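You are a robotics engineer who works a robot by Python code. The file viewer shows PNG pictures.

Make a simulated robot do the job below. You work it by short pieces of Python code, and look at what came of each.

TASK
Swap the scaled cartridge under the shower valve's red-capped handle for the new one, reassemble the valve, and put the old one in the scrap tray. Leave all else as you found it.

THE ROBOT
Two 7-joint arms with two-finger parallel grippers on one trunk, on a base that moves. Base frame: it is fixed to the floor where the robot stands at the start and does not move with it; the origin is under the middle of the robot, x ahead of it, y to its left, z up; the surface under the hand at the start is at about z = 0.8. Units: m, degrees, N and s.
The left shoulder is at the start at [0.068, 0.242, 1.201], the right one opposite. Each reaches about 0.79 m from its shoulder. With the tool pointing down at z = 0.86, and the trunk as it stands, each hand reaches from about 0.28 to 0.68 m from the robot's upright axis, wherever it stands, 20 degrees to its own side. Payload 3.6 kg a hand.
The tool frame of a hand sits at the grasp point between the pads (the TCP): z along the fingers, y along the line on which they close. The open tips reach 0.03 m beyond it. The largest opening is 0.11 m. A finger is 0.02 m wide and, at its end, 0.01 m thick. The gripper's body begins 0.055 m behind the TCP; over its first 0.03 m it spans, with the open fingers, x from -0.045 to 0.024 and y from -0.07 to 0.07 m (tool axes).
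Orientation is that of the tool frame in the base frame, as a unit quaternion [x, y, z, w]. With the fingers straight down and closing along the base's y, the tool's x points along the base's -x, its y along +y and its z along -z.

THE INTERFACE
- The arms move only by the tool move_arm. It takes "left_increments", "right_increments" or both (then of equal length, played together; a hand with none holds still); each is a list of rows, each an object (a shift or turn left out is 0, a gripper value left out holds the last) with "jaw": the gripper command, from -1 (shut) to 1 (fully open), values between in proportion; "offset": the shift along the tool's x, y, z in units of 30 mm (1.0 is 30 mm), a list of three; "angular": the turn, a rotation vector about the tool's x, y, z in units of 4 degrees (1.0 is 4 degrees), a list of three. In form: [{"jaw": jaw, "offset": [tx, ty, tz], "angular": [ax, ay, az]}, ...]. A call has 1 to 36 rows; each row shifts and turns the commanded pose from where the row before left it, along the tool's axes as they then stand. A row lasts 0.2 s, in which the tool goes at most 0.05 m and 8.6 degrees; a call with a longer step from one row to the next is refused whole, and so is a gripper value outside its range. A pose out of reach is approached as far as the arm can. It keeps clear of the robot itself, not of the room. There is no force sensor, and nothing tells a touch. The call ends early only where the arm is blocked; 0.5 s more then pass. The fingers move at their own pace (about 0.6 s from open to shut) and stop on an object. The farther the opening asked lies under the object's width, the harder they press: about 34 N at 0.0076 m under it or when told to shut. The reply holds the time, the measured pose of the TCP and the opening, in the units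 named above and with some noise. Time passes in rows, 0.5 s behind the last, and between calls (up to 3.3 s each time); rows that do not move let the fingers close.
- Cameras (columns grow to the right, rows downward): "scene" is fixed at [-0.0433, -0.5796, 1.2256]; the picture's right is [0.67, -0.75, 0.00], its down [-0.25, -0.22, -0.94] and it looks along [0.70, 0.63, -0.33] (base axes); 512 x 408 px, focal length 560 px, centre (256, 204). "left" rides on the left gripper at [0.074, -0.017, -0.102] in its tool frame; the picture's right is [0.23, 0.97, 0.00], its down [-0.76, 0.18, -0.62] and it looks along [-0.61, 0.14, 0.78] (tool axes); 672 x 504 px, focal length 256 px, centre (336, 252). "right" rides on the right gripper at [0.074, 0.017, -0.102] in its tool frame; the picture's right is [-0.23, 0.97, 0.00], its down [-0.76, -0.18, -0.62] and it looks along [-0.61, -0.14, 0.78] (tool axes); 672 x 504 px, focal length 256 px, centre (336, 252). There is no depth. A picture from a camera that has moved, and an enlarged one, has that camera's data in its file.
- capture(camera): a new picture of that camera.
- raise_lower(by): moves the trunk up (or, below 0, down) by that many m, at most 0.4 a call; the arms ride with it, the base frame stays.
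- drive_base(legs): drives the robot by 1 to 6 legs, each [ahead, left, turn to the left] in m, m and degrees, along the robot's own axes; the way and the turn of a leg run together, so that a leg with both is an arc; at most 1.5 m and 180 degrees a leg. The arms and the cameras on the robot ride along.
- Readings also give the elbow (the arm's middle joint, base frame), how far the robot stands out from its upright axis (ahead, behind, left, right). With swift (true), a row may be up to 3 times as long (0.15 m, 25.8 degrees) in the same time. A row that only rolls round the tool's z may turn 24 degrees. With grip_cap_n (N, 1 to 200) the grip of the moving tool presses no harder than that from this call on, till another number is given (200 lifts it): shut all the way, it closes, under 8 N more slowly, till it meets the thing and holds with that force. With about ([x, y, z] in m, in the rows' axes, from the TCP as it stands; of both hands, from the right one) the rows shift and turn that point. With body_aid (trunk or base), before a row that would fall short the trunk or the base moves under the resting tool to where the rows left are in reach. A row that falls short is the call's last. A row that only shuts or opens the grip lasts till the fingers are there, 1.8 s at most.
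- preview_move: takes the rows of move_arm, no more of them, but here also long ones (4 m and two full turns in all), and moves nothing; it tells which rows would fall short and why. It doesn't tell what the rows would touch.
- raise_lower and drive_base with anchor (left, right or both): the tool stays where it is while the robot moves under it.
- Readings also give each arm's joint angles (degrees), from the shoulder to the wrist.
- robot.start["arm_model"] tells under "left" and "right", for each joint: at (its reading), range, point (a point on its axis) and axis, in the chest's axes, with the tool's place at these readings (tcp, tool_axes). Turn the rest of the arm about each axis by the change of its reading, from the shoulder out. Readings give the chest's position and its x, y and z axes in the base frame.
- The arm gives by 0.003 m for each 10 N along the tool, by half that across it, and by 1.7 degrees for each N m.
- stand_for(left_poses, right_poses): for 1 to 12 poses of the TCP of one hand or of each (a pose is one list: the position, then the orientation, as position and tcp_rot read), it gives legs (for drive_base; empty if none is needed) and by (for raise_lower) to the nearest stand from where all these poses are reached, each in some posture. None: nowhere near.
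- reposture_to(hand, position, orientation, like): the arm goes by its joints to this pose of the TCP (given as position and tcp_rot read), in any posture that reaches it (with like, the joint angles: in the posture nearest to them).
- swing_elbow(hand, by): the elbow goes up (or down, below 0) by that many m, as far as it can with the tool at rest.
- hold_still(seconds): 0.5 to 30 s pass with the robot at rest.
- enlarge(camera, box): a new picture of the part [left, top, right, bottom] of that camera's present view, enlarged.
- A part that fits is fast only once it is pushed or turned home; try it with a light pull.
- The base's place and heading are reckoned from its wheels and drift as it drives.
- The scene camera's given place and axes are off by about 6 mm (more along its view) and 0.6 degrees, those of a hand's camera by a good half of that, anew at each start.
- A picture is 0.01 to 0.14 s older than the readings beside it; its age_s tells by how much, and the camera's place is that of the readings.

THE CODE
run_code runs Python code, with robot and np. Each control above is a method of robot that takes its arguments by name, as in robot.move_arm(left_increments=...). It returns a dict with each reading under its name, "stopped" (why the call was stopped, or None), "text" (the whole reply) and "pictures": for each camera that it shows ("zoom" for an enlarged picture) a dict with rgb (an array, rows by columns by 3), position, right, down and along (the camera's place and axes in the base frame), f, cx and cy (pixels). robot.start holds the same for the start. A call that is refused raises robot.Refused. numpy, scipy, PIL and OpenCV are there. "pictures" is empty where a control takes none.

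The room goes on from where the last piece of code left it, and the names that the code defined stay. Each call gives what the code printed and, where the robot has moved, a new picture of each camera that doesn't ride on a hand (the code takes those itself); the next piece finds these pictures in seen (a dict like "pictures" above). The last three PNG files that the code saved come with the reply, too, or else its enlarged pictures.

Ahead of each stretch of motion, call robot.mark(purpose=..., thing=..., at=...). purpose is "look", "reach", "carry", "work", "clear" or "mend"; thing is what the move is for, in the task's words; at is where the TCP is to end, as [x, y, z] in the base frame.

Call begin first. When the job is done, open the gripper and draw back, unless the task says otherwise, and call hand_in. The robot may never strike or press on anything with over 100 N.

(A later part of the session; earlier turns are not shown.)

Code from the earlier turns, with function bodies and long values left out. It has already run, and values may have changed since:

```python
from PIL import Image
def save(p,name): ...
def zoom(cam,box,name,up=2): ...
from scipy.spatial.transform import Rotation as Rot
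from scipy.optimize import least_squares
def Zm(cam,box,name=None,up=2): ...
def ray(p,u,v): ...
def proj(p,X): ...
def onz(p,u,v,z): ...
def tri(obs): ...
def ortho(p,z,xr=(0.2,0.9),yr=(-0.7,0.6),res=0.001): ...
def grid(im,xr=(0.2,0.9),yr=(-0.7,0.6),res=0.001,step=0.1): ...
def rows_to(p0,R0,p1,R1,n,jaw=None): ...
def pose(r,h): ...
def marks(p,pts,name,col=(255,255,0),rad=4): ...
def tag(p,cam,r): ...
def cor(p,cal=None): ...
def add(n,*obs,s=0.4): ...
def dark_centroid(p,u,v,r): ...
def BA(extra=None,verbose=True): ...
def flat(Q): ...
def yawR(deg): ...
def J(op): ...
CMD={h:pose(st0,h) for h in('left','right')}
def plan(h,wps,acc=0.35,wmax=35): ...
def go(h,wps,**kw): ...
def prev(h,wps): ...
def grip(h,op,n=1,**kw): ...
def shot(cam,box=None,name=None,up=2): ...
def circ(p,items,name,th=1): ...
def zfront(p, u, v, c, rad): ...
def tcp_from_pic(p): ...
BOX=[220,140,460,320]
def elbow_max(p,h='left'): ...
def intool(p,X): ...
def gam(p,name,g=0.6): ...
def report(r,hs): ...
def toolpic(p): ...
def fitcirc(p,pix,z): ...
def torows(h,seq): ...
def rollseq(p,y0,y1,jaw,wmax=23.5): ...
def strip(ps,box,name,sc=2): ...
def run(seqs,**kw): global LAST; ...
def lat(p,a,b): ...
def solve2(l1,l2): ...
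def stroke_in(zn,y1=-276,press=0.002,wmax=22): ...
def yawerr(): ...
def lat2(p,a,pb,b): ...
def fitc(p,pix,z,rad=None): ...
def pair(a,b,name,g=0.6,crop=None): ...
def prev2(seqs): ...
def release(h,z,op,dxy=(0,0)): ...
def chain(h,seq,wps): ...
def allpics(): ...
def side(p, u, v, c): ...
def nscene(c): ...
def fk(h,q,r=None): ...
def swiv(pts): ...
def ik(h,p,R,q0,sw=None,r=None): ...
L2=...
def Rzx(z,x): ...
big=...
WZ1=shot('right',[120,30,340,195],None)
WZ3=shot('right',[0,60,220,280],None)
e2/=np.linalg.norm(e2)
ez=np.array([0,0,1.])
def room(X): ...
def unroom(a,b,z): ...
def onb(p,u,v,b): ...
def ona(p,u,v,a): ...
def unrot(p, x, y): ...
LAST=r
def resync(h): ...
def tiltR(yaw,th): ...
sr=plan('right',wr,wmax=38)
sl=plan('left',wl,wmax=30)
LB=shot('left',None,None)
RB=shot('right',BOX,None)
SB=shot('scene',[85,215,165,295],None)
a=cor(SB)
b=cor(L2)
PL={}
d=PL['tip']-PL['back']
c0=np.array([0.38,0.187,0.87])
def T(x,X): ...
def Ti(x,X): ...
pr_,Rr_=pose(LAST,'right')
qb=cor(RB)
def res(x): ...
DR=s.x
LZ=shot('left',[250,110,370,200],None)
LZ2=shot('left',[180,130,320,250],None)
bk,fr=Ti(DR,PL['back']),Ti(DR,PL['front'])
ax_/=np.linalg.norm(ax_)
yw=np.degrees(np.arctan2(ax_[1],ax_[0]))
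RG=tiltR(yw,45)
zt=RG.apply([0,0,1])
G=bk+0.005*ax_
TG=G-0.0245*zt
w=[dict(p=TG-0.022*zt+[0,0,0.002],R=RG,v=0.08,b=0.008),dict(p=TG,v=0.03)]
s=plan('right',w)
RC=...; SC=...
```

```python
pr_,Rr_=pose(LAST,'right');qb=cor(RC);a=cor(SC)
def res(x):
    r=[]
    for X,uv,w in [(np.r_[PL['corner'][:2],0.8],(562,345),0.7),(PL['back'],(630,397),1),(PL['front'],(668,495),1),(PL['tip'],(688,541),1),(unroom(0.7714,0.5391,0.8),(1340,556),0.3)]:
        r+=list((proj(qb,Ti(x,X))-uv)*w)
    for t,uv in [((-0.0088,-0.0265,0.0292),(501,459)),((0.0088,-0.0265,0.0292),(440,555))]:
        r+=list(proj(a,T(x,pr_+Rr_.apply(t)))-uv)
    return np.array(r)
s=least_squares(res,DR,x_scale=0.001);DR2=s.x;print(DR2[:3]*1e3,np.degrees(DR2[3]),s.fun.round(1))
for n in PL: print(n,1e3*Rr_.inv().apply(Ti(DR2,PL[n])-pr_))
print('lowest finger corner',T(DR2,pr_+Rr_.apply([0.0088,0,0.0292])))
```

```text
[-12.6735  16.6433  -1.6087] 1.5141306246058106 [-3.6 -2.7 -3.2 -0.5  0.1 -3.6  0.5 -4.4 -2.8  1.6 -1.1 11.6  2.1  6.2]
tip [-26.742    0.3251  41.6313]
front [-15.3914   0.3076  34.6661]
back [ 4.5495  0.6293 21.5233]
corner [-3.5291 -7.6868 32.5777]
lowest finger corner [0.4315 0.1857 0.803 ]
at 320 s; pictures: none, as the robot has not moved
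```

```python
def toTrue(p,x):
    q=cor(p);R=Rot.from_euler('z',x[3]);q=dict(q);q['position']=T(x,q['position'])
    for k in('right','down','along'): q[k]=R.apply(q[k])
    return q
def un180(p,x,y):
    H,W=np.asarray(p['rgb']).shape[:2];return W-x,H-y
best=None
pairs=[('IN',WZ1,(537,510),LZ,(588,661)),('OUT',WZ1,(724,412),LZ,(815,747)),('HOUT',WZ1,(336,615),LZ,(251,529)),('pump BR',WZ1,(864,440),LZ,(908,940)),('pump BL',WZ1,(462,626),LZ,(415,766)),('pump TR',WZ1,(786,165),LZ,(965,489)),
 ('SED IN',WZ3,(775,410),LZ2,(358,273)),('SED OUT',WZ3,(645,522),LZ2,(222,189)),('sed BL',WZ3,(587,645),LZ2,(105,208))]
for th in (0.5,1.0,1.5,2.0):
    x=np.r_[DR2[:3],np.radians(th)]
    out=[tri([(cor(pa),*unrot(pa,*ua)),(toTrue(pb,x),*un180(pb,*ub))]) for n,pa,ua,pb,ub in pairs]
    print(th,[o[1][0] for o in out])
    if th==1.5:
        for (n,*_),o in zip(pairs,out): print('   ',n,room(o[0]).round(4))
LC=shot('left',None,None);big(LC,'a.png',rot=180)
RD=shot('right',None,None);big(RD,'b.png')
```

```text
0.5 [2.2, 2.1, 2.2, 1.3, 2.5, 2.5, 3.4, 3.4, 2.5]
1.0 [2.1, 2.0, 2.0, 1.2, 2.4, 2.4, 3.2, 3.1, 2.1]
1.5 [2.0, 1.9, 1.9, 1.2, 2.3, 2.3, 2.9, 2.8, 1.7]
    IN [0.2457 0.4988 1.0483]
    OUT [0.2966 0.4978 1.0485]
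    HOUT [0.1795 0.5018 1.0486]
    pump BR [0.3238 0.4976 1.0249]
    pump BL [0.2161 0.4986 1.0258]
    pump TR [0.3243 0.4977 1.0988]
    SED IN [0.2906 0.4983 1.2187]
    SED OUT [0.2407 0.4989 1.2184]
    sed BL [0.2066 0.4993 1.1954]
2.0 [1.9, 1.8, 1.7, 1.1, 2.2, 2.2, 2.7, 2.4, 1.3]
at 320 s; pictures: a.png, b.png
```

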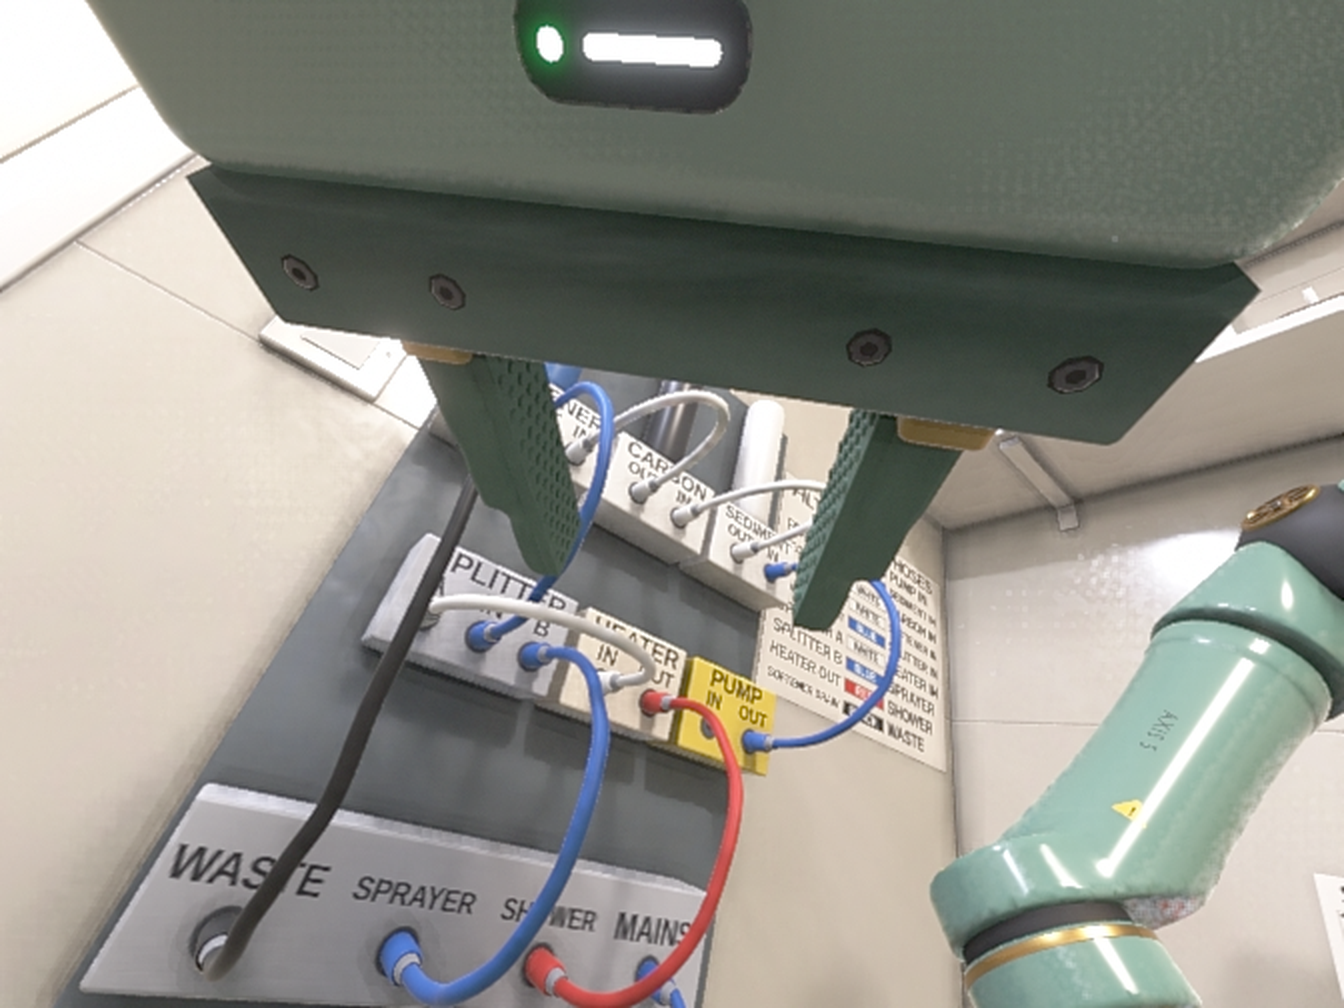

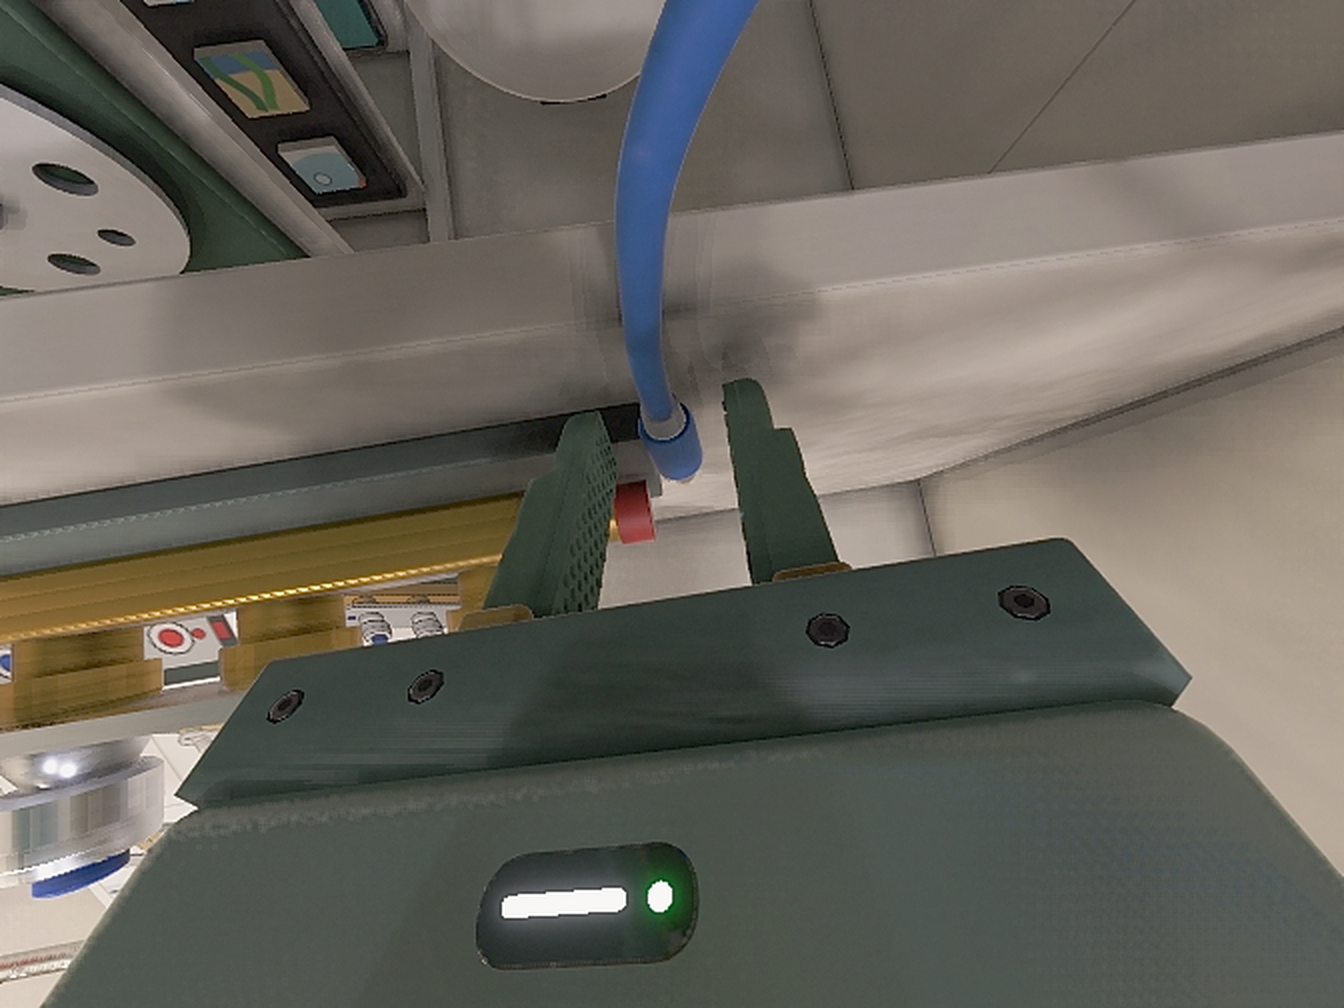

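```python
robot.mark(purpose='mend',thing='plug of the blue hose',at=list(CMD['right'][0]))
grip('right',0.0)
RE=shot('right',BOX,None);gam(RE,'a.png')
SE=shot('scene',[85,215,165,295],None);gam(SE,'b.png')
Bt=np.array([0.0045,0.0,0.0215]);ut=np.array([-31.29,0,20.11]);ut/=np.linalg.norm(ut);rt=np.array([ut[2]*-1,0,ut[0]])  # rt: toward the gripper
def plugpose(Broom,yaw,pitch,gam_,Bt_=None,ut_=None):
    Bt_=Bt if Bt_ is None else Bt_;u_=ut if ut_ is None else ut_
    r_=rt-u_*(rt@u_);r_/=np.linalg.norm(r_)
    y,p_=np.radians(yaw),np.radians(pitch)
    u=Rot.from_euler('z',-DR2[3]).apply(unroom(np.cos(y)*np.cos(p_),np.sin(y)*np.cos(p_),np.sin(p_)))
    up=ez-u*(ez@u);up/=np.linalg.norm(up);left=np.cross(up,u);g=np.radians(gam_);r=up*np.cos(g)+left*np.sin(g)
    R=Rot.from_matrix(np.stack([u,r,np.cross(u,r)],1)@np.stack([u_,r_,np.cross(u_,r_)],1).T)
    return Ti(DR2,unroom(*Broom))-R.apply(Bt_),R
print(plugpose((0.3793,0.2735,0.8115),10.1,12.3,0)[0],CMD['right'][0])
P1=CMD['right'][0]+[-0.012,0.004,0.04]
P2,R2=plugpose((0.30,0.35,0.96),55,5,15);P3,R3=plugpose((0.2457,0.421,1.0483),90,0,33)
w=[dict(p=P1,v=0.06,b=0.02),dict(p=P2,R=R2,v=0.1,b=0.05),dict(p=P3,R=R3,v=0.08)]
s=plan('right',w,wmax=28);print(len(s));prev2({'right':s})
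q=LAST['right_joint angles']
for p_,R_,_ in s[1::2]:
    q,e=ik('right',p_,R_,q);pts=fk('right',q)[2];print(room(T(DR2,p_+R_.apply(Bt))).round(3),q.round(0),round(e,1),'elbow',room(T(DR2,pts[3])).round(2),'wrist',room(T(DR2,pts[5])).round(2))
lc=toTrue(LC,DR2);print('shelf',room(ona(lc,*un180(LC,945/2,528/2),0.771)),'loop apex',room(ona(lc,*un180(LC,895/2,650/2),0.295)))
```

```text
t 320.7 right at [0.4316 0.1689 0.8316] err mm [ 0.5 -0.9 -0.1] rot err [-0.05  0.29 -0.05] open 0.0144 elbow [0.393, 0.0161, 1.1895] out [0.543, 0.328, 0.446, 0.479] chest z 1.2054
   chest [-0.0637, -0.1636, 1.2054] roll 0.0001
   q [[99.2, 33.8, -141.3, 90.1, -146.2, 91.3, -55.2]]
[0.429  0.1689 0.8315] [0.4311 0.1698 0.8317]
21
every row is in reach
[0.376 0.275 0.829] [ 102.   34. -142.   92. -146.   93.  -56.] 0.0 elbow [0.37 0.12 1.2 ] wrist [0.23 0.25 0.98]
[0.368 0.278 0.851] [ 105.   34. -142.   95. -145.   95.  -57.] 0.0 elbow [0.37 0.12 1.21] wrist [0.22 0.25 1.  ]
[0.353 0.293 0.876] [ 110.   33. -143.   98. -144.   94.  -66.] 0.0 elbow [0.37 0.12 1.24] wrist [0.21 0.25 1.03]
[0.337 0.311 0.902] [ 114.   32. -143.   99. -142.   91.  -75.] 0.0 elbow [0.36 0.12 1.26] wrist [0.2  0.26 1.06]
[0.32  0.328 0.928] [ 118.   31. -143.  100. -140.   88.  -86.] 0.0 elbow [0.36 0.12 1.28] wrist [0.2  0.26 1.09]
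[0.304 0.346 0.954] [ 121.   30. -142.   99. -136.   84.  -97.] 0.0 elbow [0.35 0.11 1.29] wrist [0.19 0.27 1.12]
[0.29  0.364 0.977] [ 124.   28. -142.   98. -134.   82. -107.] 0.0 elbow [0.34 0.11 1.31] wrist [0.18 0.28 1.14]
[0.276 0.381 0.999] [ 126.   26. -142.   96. -132.   81. -117.] 0.0 elbow [0.33 0.11 1.32] wrist [0.17 0.29 1.16]
[0.263 0.399 1.021] [ 128.   23. -142.   94. -130.   78. -127.] 0.0 elbow [0.32 0.11 1.33] wrist [0.16 0.3  1.18]
[0.249 0.417 1.044] [ 129.   21. -141.   91. -127.   76. -138.] 0.0 elbow [0.31 0.11 1.34] wrist [0.15 0.31 1.2 ]
shelf [0.771  0.541  1.5417] loop apex [0.295  0.356  1.1231]
at 321 s; pictures: scene, a.png, b.png
```

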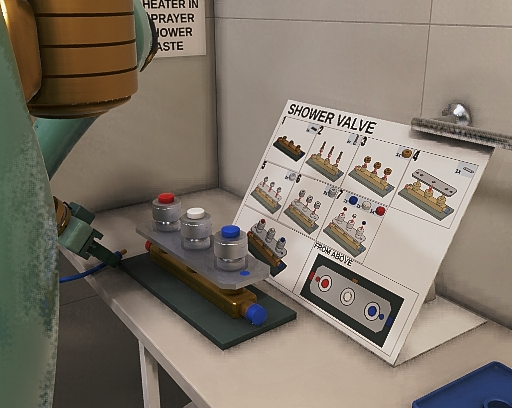

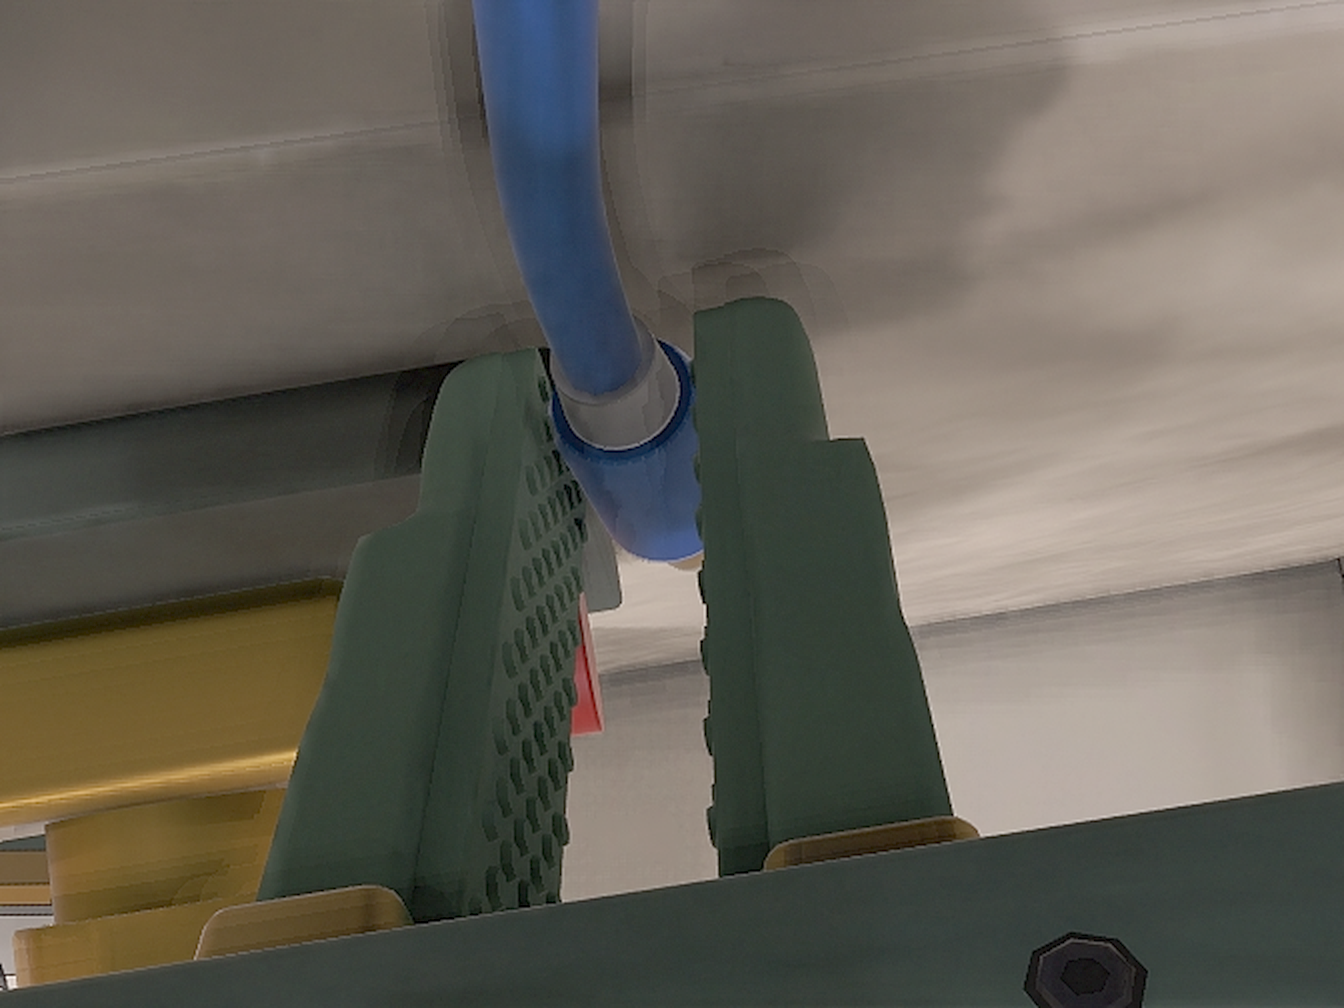

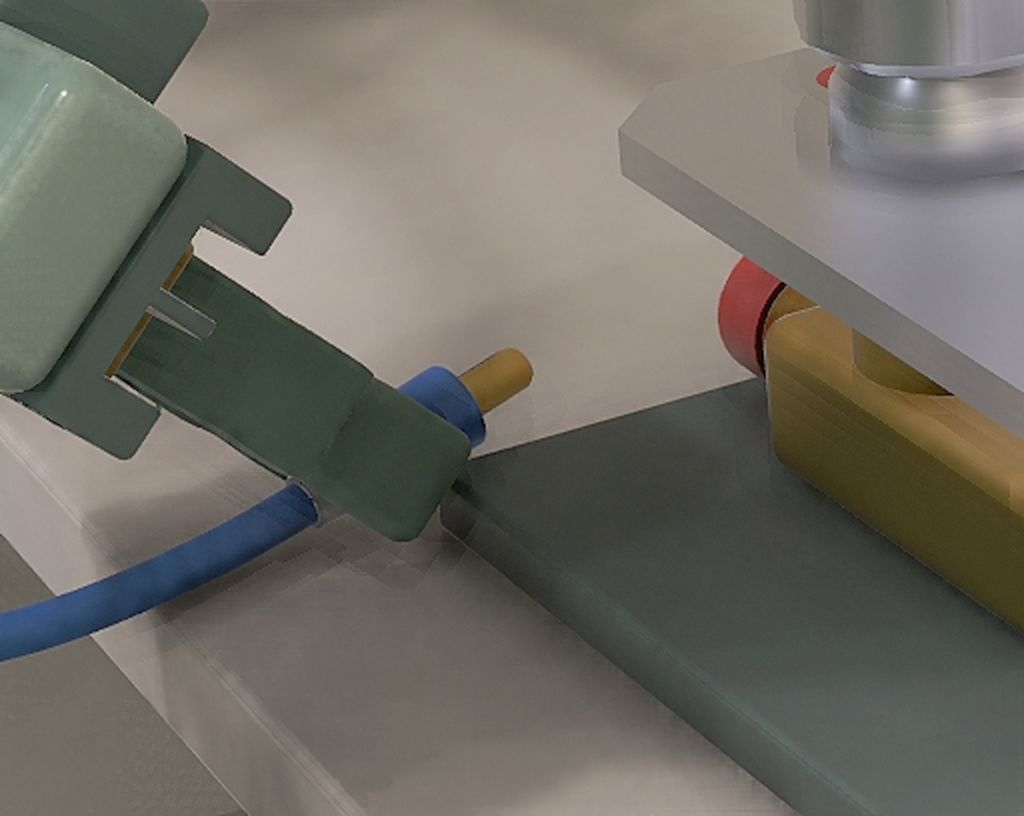

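```python
red=[(672,705),(700,708),(720,732),(733,780),(733,830),(720,880),(695,935),(665,980)]
RH=np.array([ona(lc,*un180(LC,u/2,v/2),0.179-0.002*i) for i,(u,v) in enumerate(red)]);print(np.array([room(x) for x in RH]).round(3))
RHd=np.concatenate([np.linspace(RH[i],RH[i+1],20) for i in range(len(RH)-1)])
print('cam now',room(lc['position']))
def occl(cam,X):
    d=X-cam;d/=np.linalg.norm(d);v=RHd-cam;return np.min(np.linalg.norm(v-np.outer(v@d,d),axis=1))-0.004
c00=room(lc['position'])
for da,db,dz in [(0,0,0),(0,0,-0.05),(0,0,-0.1),(0.05,0,0),(0.08,0,0),(0.08,0,0.03),(0.11,0,0),(0,0,0.06),(0,0,0.09),(-0.05,0.05,0),(-0.05,0.05,-0.05),(-0.08,0.1,0),(0.05,0,0.05)]:
    cam=unroom(*(c00+[da,db,dz]));print((da,db,dz),[round(1e3*occl(cam,unroom(0.2457,0.4985-s_,1.0483))) for s_ in(0,0.005,0.012,0.02,0.03,0.04,0.055)])
```

```text
[[0.179 0.47  1.045]
 [0.177 0.435 1.043]
 [0.175 0.408 1.028]
 [0.173 0.387 1.001]
 [0.171 0.379 0.976]
 [0.169 0.381 0.951]
 [0.167 0.391 0.924]
 [0.165 0.406 0.901]]
cam now [-0.0755  0.1359  0.9759]
(0, 0, 0) [-2, -4, -1, 2, 6, 12, 20]
(0, 0, -0.05) [6, 4, 0, -3, 1, 7, 15]
(0, 0, -0.1) [12, 10, 6, 2, -4, 2, 10]
(0.05, 0, 0) [-1, 1, 4, 8, 13, 18, 25]
(0.08, 0, 0) [4, 7, 10, 13, 17, 22, 29]
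(0.08, 0, 0.03) [9, 10, 13, 16, 20, 25, 32]
(0.11, 0, 0) [11, 13, 15, 19, 23, 27, 34]
(0, 0, 0.06) [4, 6, 9, 12, 15, 19, 26]
(0, 0, 0.09) [9, 10, 13, 16, 19, 23, 29]
(-0.05, 0.05, 0) [4, 4, 1, -2, -2, 2, 9]
(-0.05, 0.05, -0.05) [13, 12, 9, 6, 2, -3, 5]
(-0.08, 0.1, 0) [4, 4, 4, 3, -1, -3, 3]
(0.05, 0, 0.05) [8, 10, 12, 15, 19, 23, 30]
at 321 s; pictures: none, as the robot has not moved
```

```python
wl=[dict(p=CMD['left'][0]+unroom(0.065,-0.02,0.03),R=Rot.from_euler('z',8,degrees=True)*CMD['left'][1],v=0.04)]
sl=plan('left',wl)
if 'every row is in reach' in prev2({'left':sl,'right':s}):
    robot.mark(purpose='mend',thing='plug of the blue hose',at=list(P3))
    run({'left':sl,'right':s})
    LD=shot('left',None,None);big(LD,'a.png',rot=180)
    RF=shot('right',None,None);big(RF,'b.png',rot=180)
    RF2=shot('right',BOX,None);big(RF2,'c.png',rot=180,k=1)
```

```text
every row is in reach
t 325.3 left at [0.1057 0.1807 1.0707] err mm [-0.4 -0.9  0.7] rot err [-0.2   0.34 -0.07] open 0.064 elbow [-0.2725, 0.0809, 0.939] out [0.656, 0.328, 0.34, 0.424] chest z 1.2055
t 325.3 right at [0.3327 0.3375 1.067 ] err mm [-1.1 -0.9 -0.1] rot err [0.25 0.   0.09] open 0.0144 elbow [0.3424, 0.0277, 1.3331] out [0.656, 0.328, 0.34, 0.424] chest z 1.2055
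   chest [-0.0636, -0.1636, 1.2055] roll 0.0001
   q [[37.5, 9.0, -64.7, 128.4, 1.3, -79.8, 67.3], [127.3, 23.3, -136.6, 90.3, -131.5, 79.7, -142.5]]
at 325 s; pictures: scene, a.png, b.png, c.png
```

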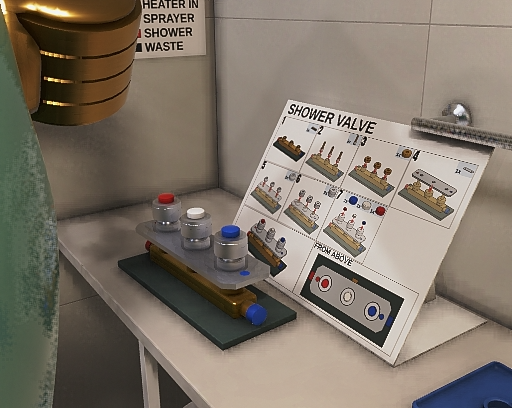

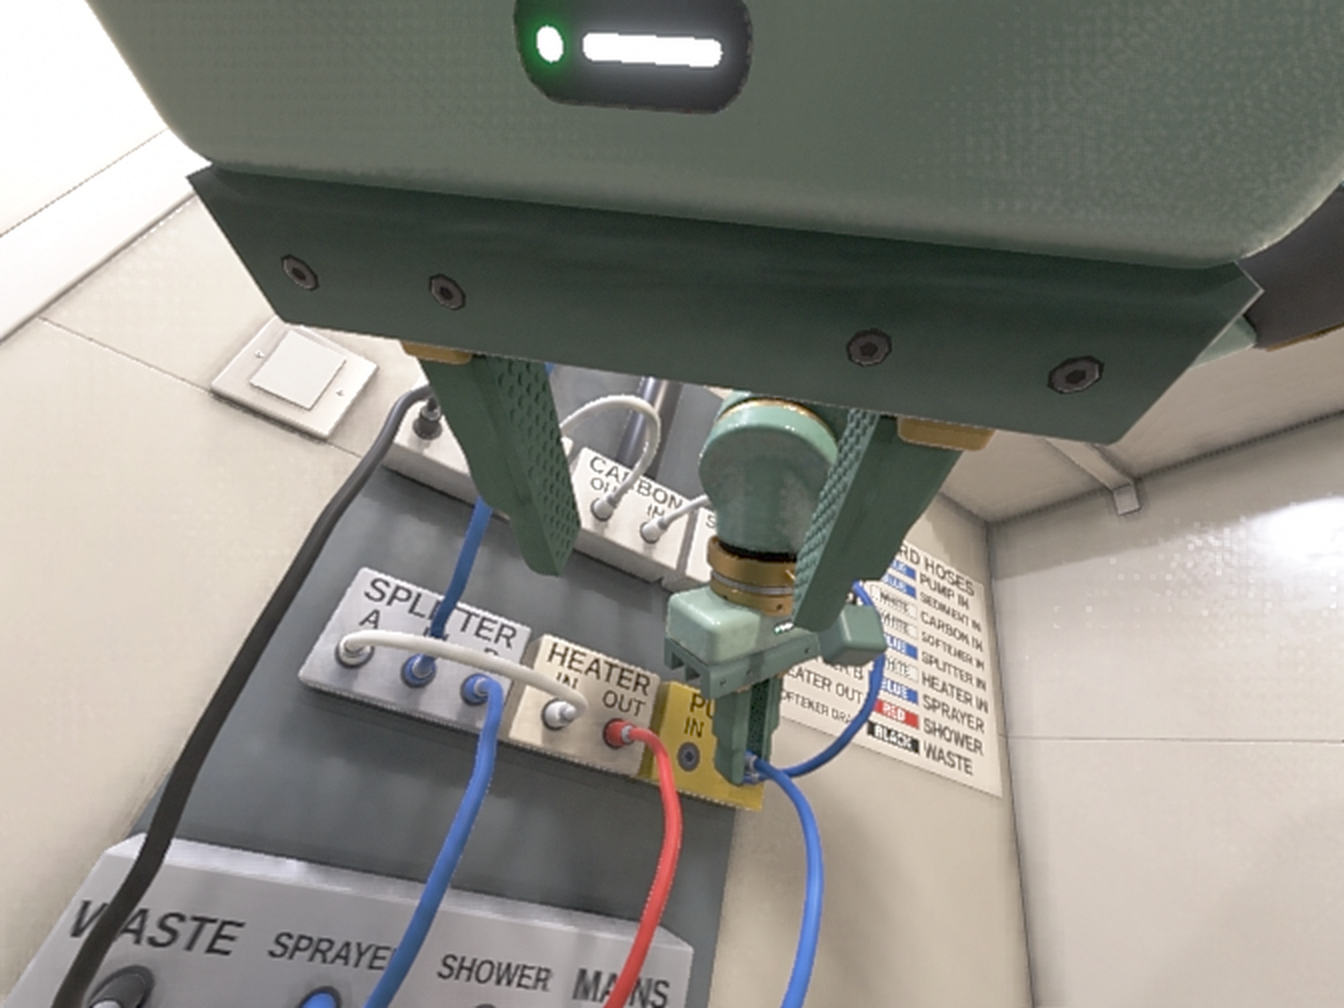

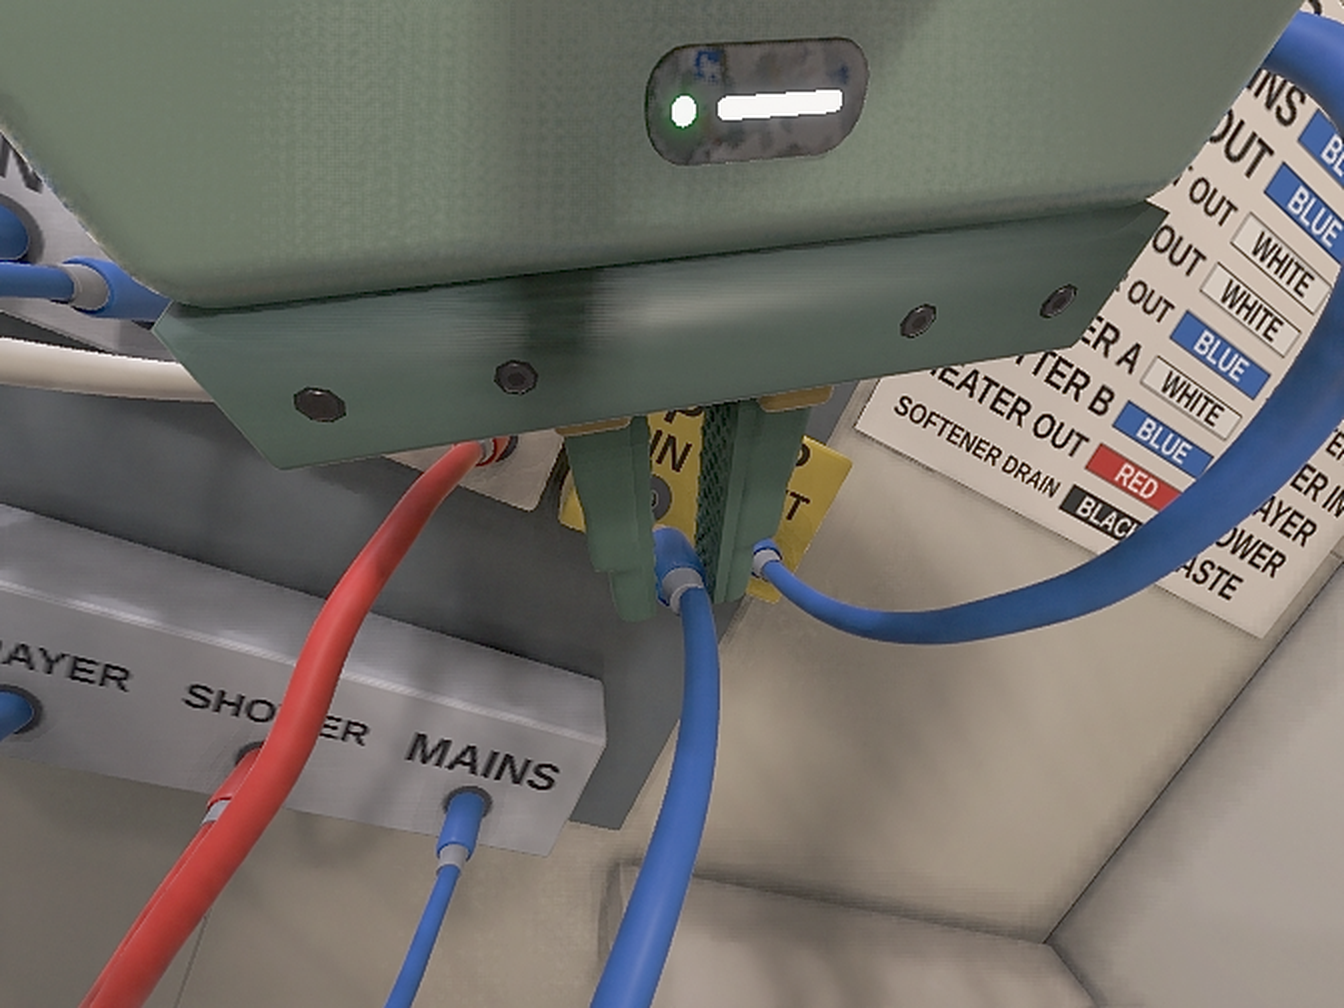

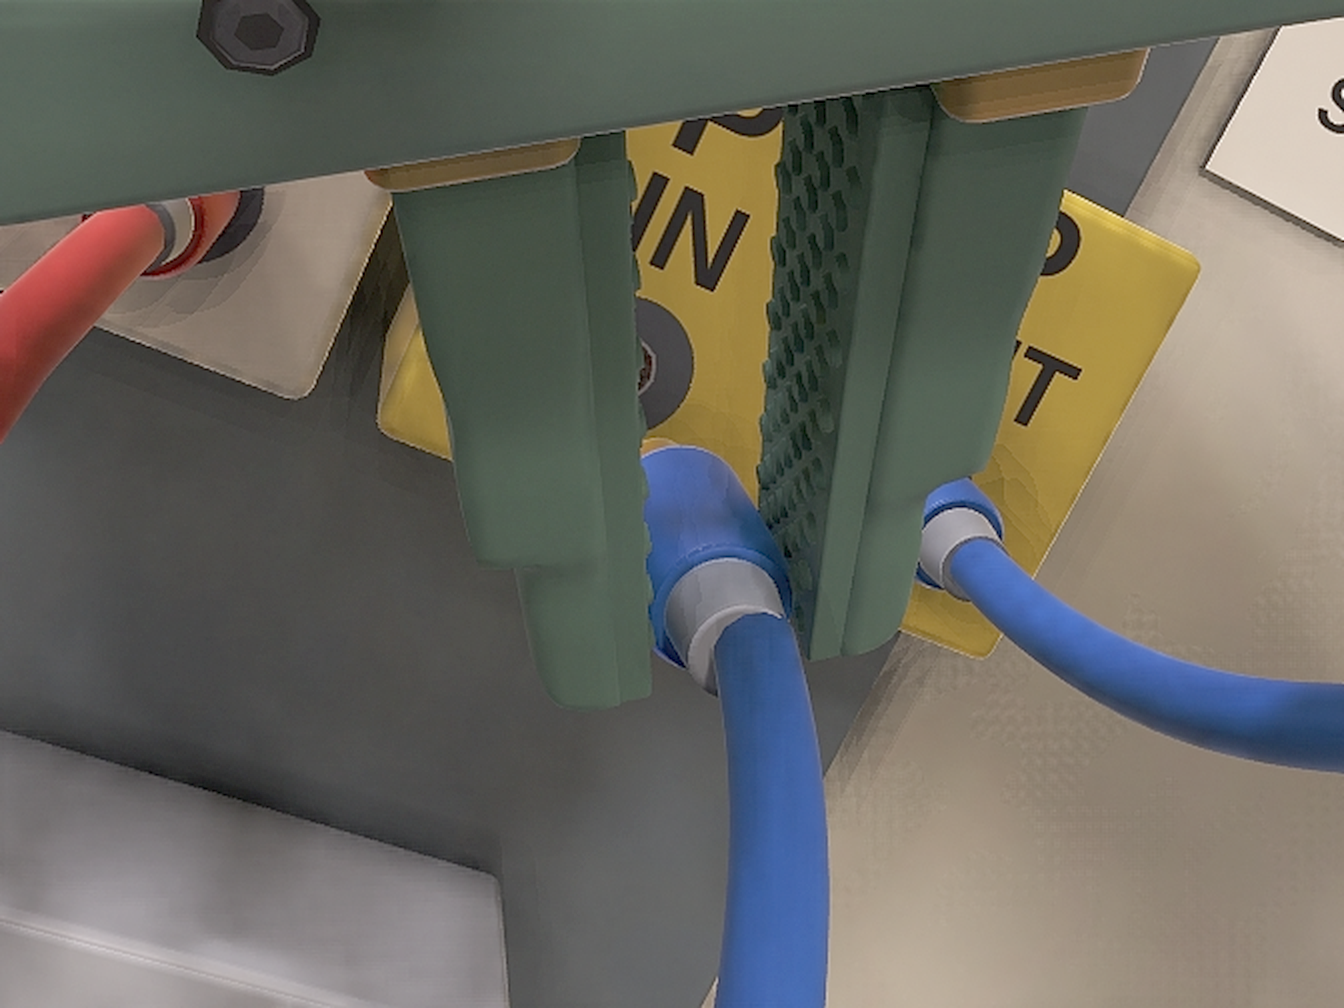

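```python
BL=[268,92,352,155]
LE=shot('left',BL,None);big(LE,'a.png',rot=180,k=1)
BR=[290,185,380,290]
RG_=shot('right',BR,None);big(RG_,'b.png',rot=180,k=1)
print(np.asarray(LE['rgb']).shape,np.asarray(RG_['rgb']).shape)
```

```text
(1008, 1344, 3) (1008, 1344, 3)
at 325 s; pictures: a.png, b.png
```

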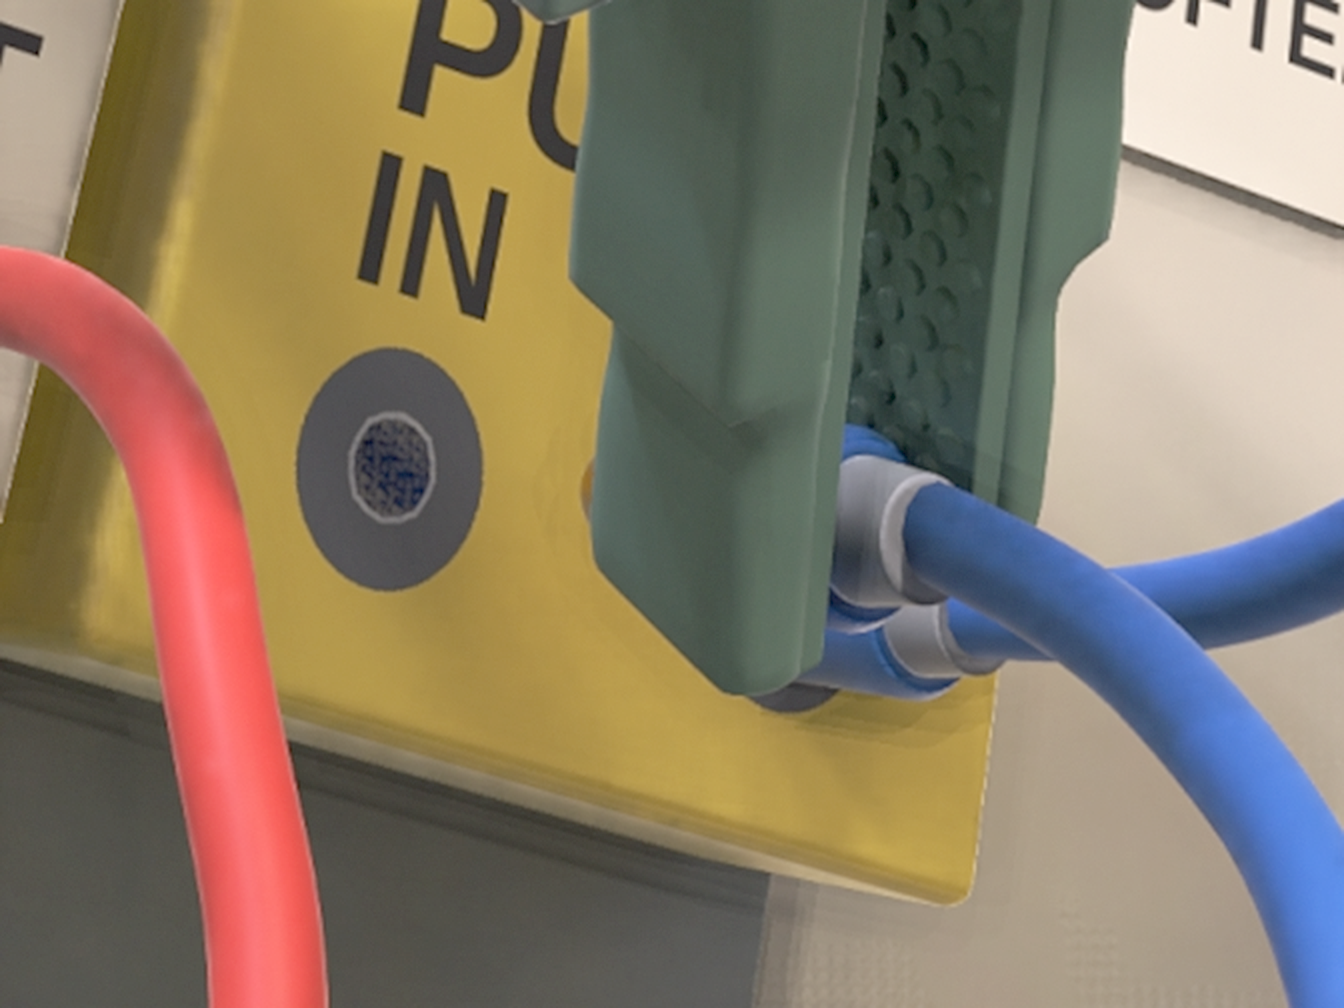

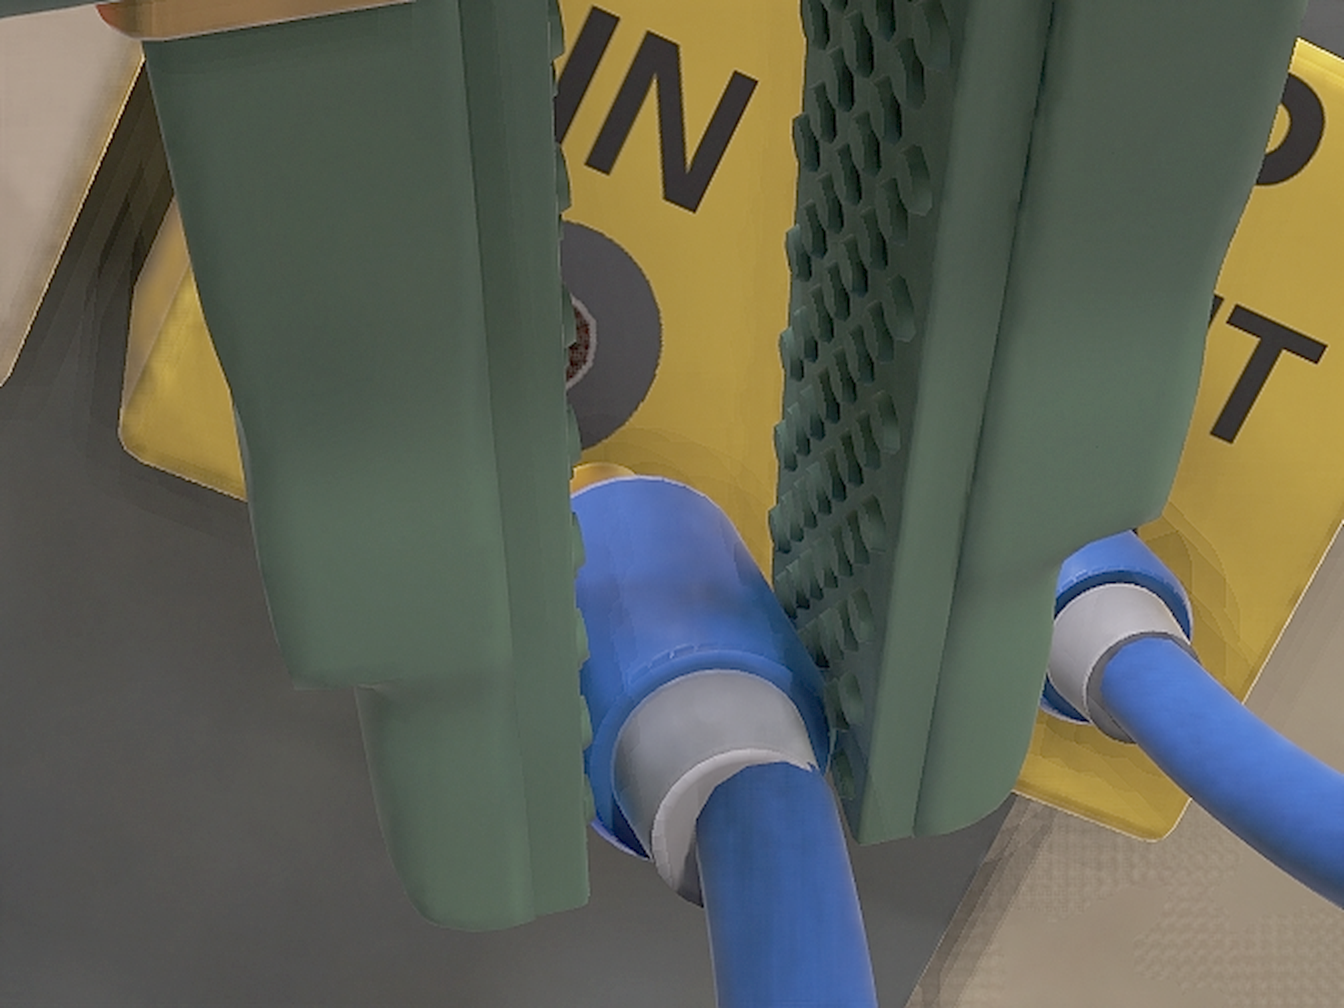

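```python
from PIL import ImageDraw
def circ(c,n,r,N=72):
    n=np.array(n,float);n/=np.linalg.norm(n);a=np.cross(n,[0.3,0.2,1]);a/=np.linalg.norm(a);b=np.cross(n,a);t=np.linspace(0,2*np.pi,N+1)
    return c+r*(np.outer(np.cos(t),a)+np.outer(np.sin(t),b))
def pr180(q,X):
    H,W=np.asarray(q['rgb']).shape[:2];return np.array([W,H])-proj(q,X)
def cdist(q,c,n,r,pts):
    U=pr180(q,circ(c,n,r,180));out=[]
    for p in pts:
        p=np.array(p,float);i=np.argmin(np.linalg.norm(U[:-1]-p,axis=1));t=U[(i+1)%180]-U[i-1 if i else 179];t/=np.linalg.norm(t);d=p-U[i];out.append(t[0]*d[1]-t[1]*d[0])
    return out
def rcam(p):   # right camera placed by the hand's pose, free of separate noise
    q=dict(toolpic(p));P_,R_=p['hands']['right'];q['position']=P_+R_.apply(q['position'])
    for k in('right','down','along'): q[k]=R_.apply(q[k])
    return q
def overlay(q,cs,name):
    im=np.asarray(q['rgb']).astype(float);im=Image.fromarray((255*(im/255)**0.6).astype(np.uint8)).rotate(180);d=ImageDraw.Draw(im)
    for c,n,r,col in cs:
        U=pr180(q,circ(c,n,r));d.line([tuple(u) for u in U],fill=col,width=1)
    im.save(name)
pr_,Rr_=pose(LAST,'right');qr=rcam(RG_);ql0=cor(LE)
nW=Rot.from_euler('z',-DR2[3]).apply(e2);S0=Ti(DR2,unroom(0.2457,0.4985,1.0483))
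def model(x):
    B=pr_+Rr_.apply(Bt+x[0:3]);u=Rr_.apply(Rot.from_rotvec(x[3]*np.array([0,1,0])+x[4]*rt).apply(ut));S=S0+x[5:8]
    ql=dict(ql0);ql['position']=ql0['position']+x[8:11]
    return B,u,S,ql
obsR=dict(rear=[(700,648),(650,660),(770,662),(812,700),(833,745),(600,828),(640,854)],front=[(640,476),(600,483),(690,487),(720,508)],tip=[(603,463),(580,466),(628,470)],ring=[(568,222),(620,247),(662,330),(640,404),(590,446)])
obsL=dict(rear=[(855,424),(890,440),(860,632),(832,622),(893,615)],tip=[(582,492),(590,465),(588,520)],ring=[(297,470),(391,347),(483,465),(385,591),(325,380),(455,555)])
def res(x):
    B,u,S,ql=model(x);r=[]
    for q,o in((qr,obsR),(ql,obsL)):
        for k,pts in o.items():
            c,n,rad={'rear':(B+0.0005*u,u,x[11]),'front':(B+0.0235*u,u,x[11]),'tip':(B+0.0365*u,u,x[12]),'ring':(S,nW,x[13])}[k]
            r+=list(np.array(cdist(q,c,n,rad,pts))/2)
    r+=[x[0]/0.0007,x[1]/0.0004,x[2]/0.0007,x[3]/0.02,x[4]/0.01,*(x[5:8]/0.01),*(x[8:11]/0.002),(x[11]-0.0075)/0.0003,(x[12]-0.0031)/0.0003,(x[13]-0.01)/0.0005]
    return np.array(r)
s_=least_squares(res,np.r_[np.zeros(11),0.0075,0.0031,0.01],x_scale=np.r_[[1e-3]*3,0.02,0.02,[1e-3]*9],diff_step=None);x=s_.x;print((x*1e3).round(2),np.abs(s_.fun).max().round(1))
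B,u,S,ql=model(x);tip=B+0.0372*u
aW=np.cross(nW,ez);print('socket - tip (a,b,z) mm',1e3*np.array([(S-tip)@aW,(S-tip)@nW,(S-tip)[2]]),'axis',u@aW,u[2])
C=np.linalg.inv(s_.jac.T@s_.jac);print('sd',1e3*np.sqrt(np.diag(C)).round(5))
cs=[(B,u,x[11],'red'),(B+0.0235*u,u,x[11],'red'),(B+0.0365*u,u,x[12],'lime'),(S,nW,x[13],'red'),(S,nW,0.004,'red')]
overlay(qr,cs,'a.png');overlay(ql,cs,'b.png');XF=x.copy()
```

```text
[  1.64   0.59   0.66 -47.7   -5.51  -0.26  -2.47   0.08   2.26   1.71   0.48   7.32   3.22  10.89] 5.7
socket - tip (a,b,z) mm [ 1.7985 39.9081 -0.0459] axis -0.022874134173962446 0.047276399876979354
sd [0.22 0.08 0.41 4.38 3.83 0.49 0.74 0.18 1.19 0.99 0.29 0.04 0.11 0.08]
at 325 s; pictures: a.png, b.png
```

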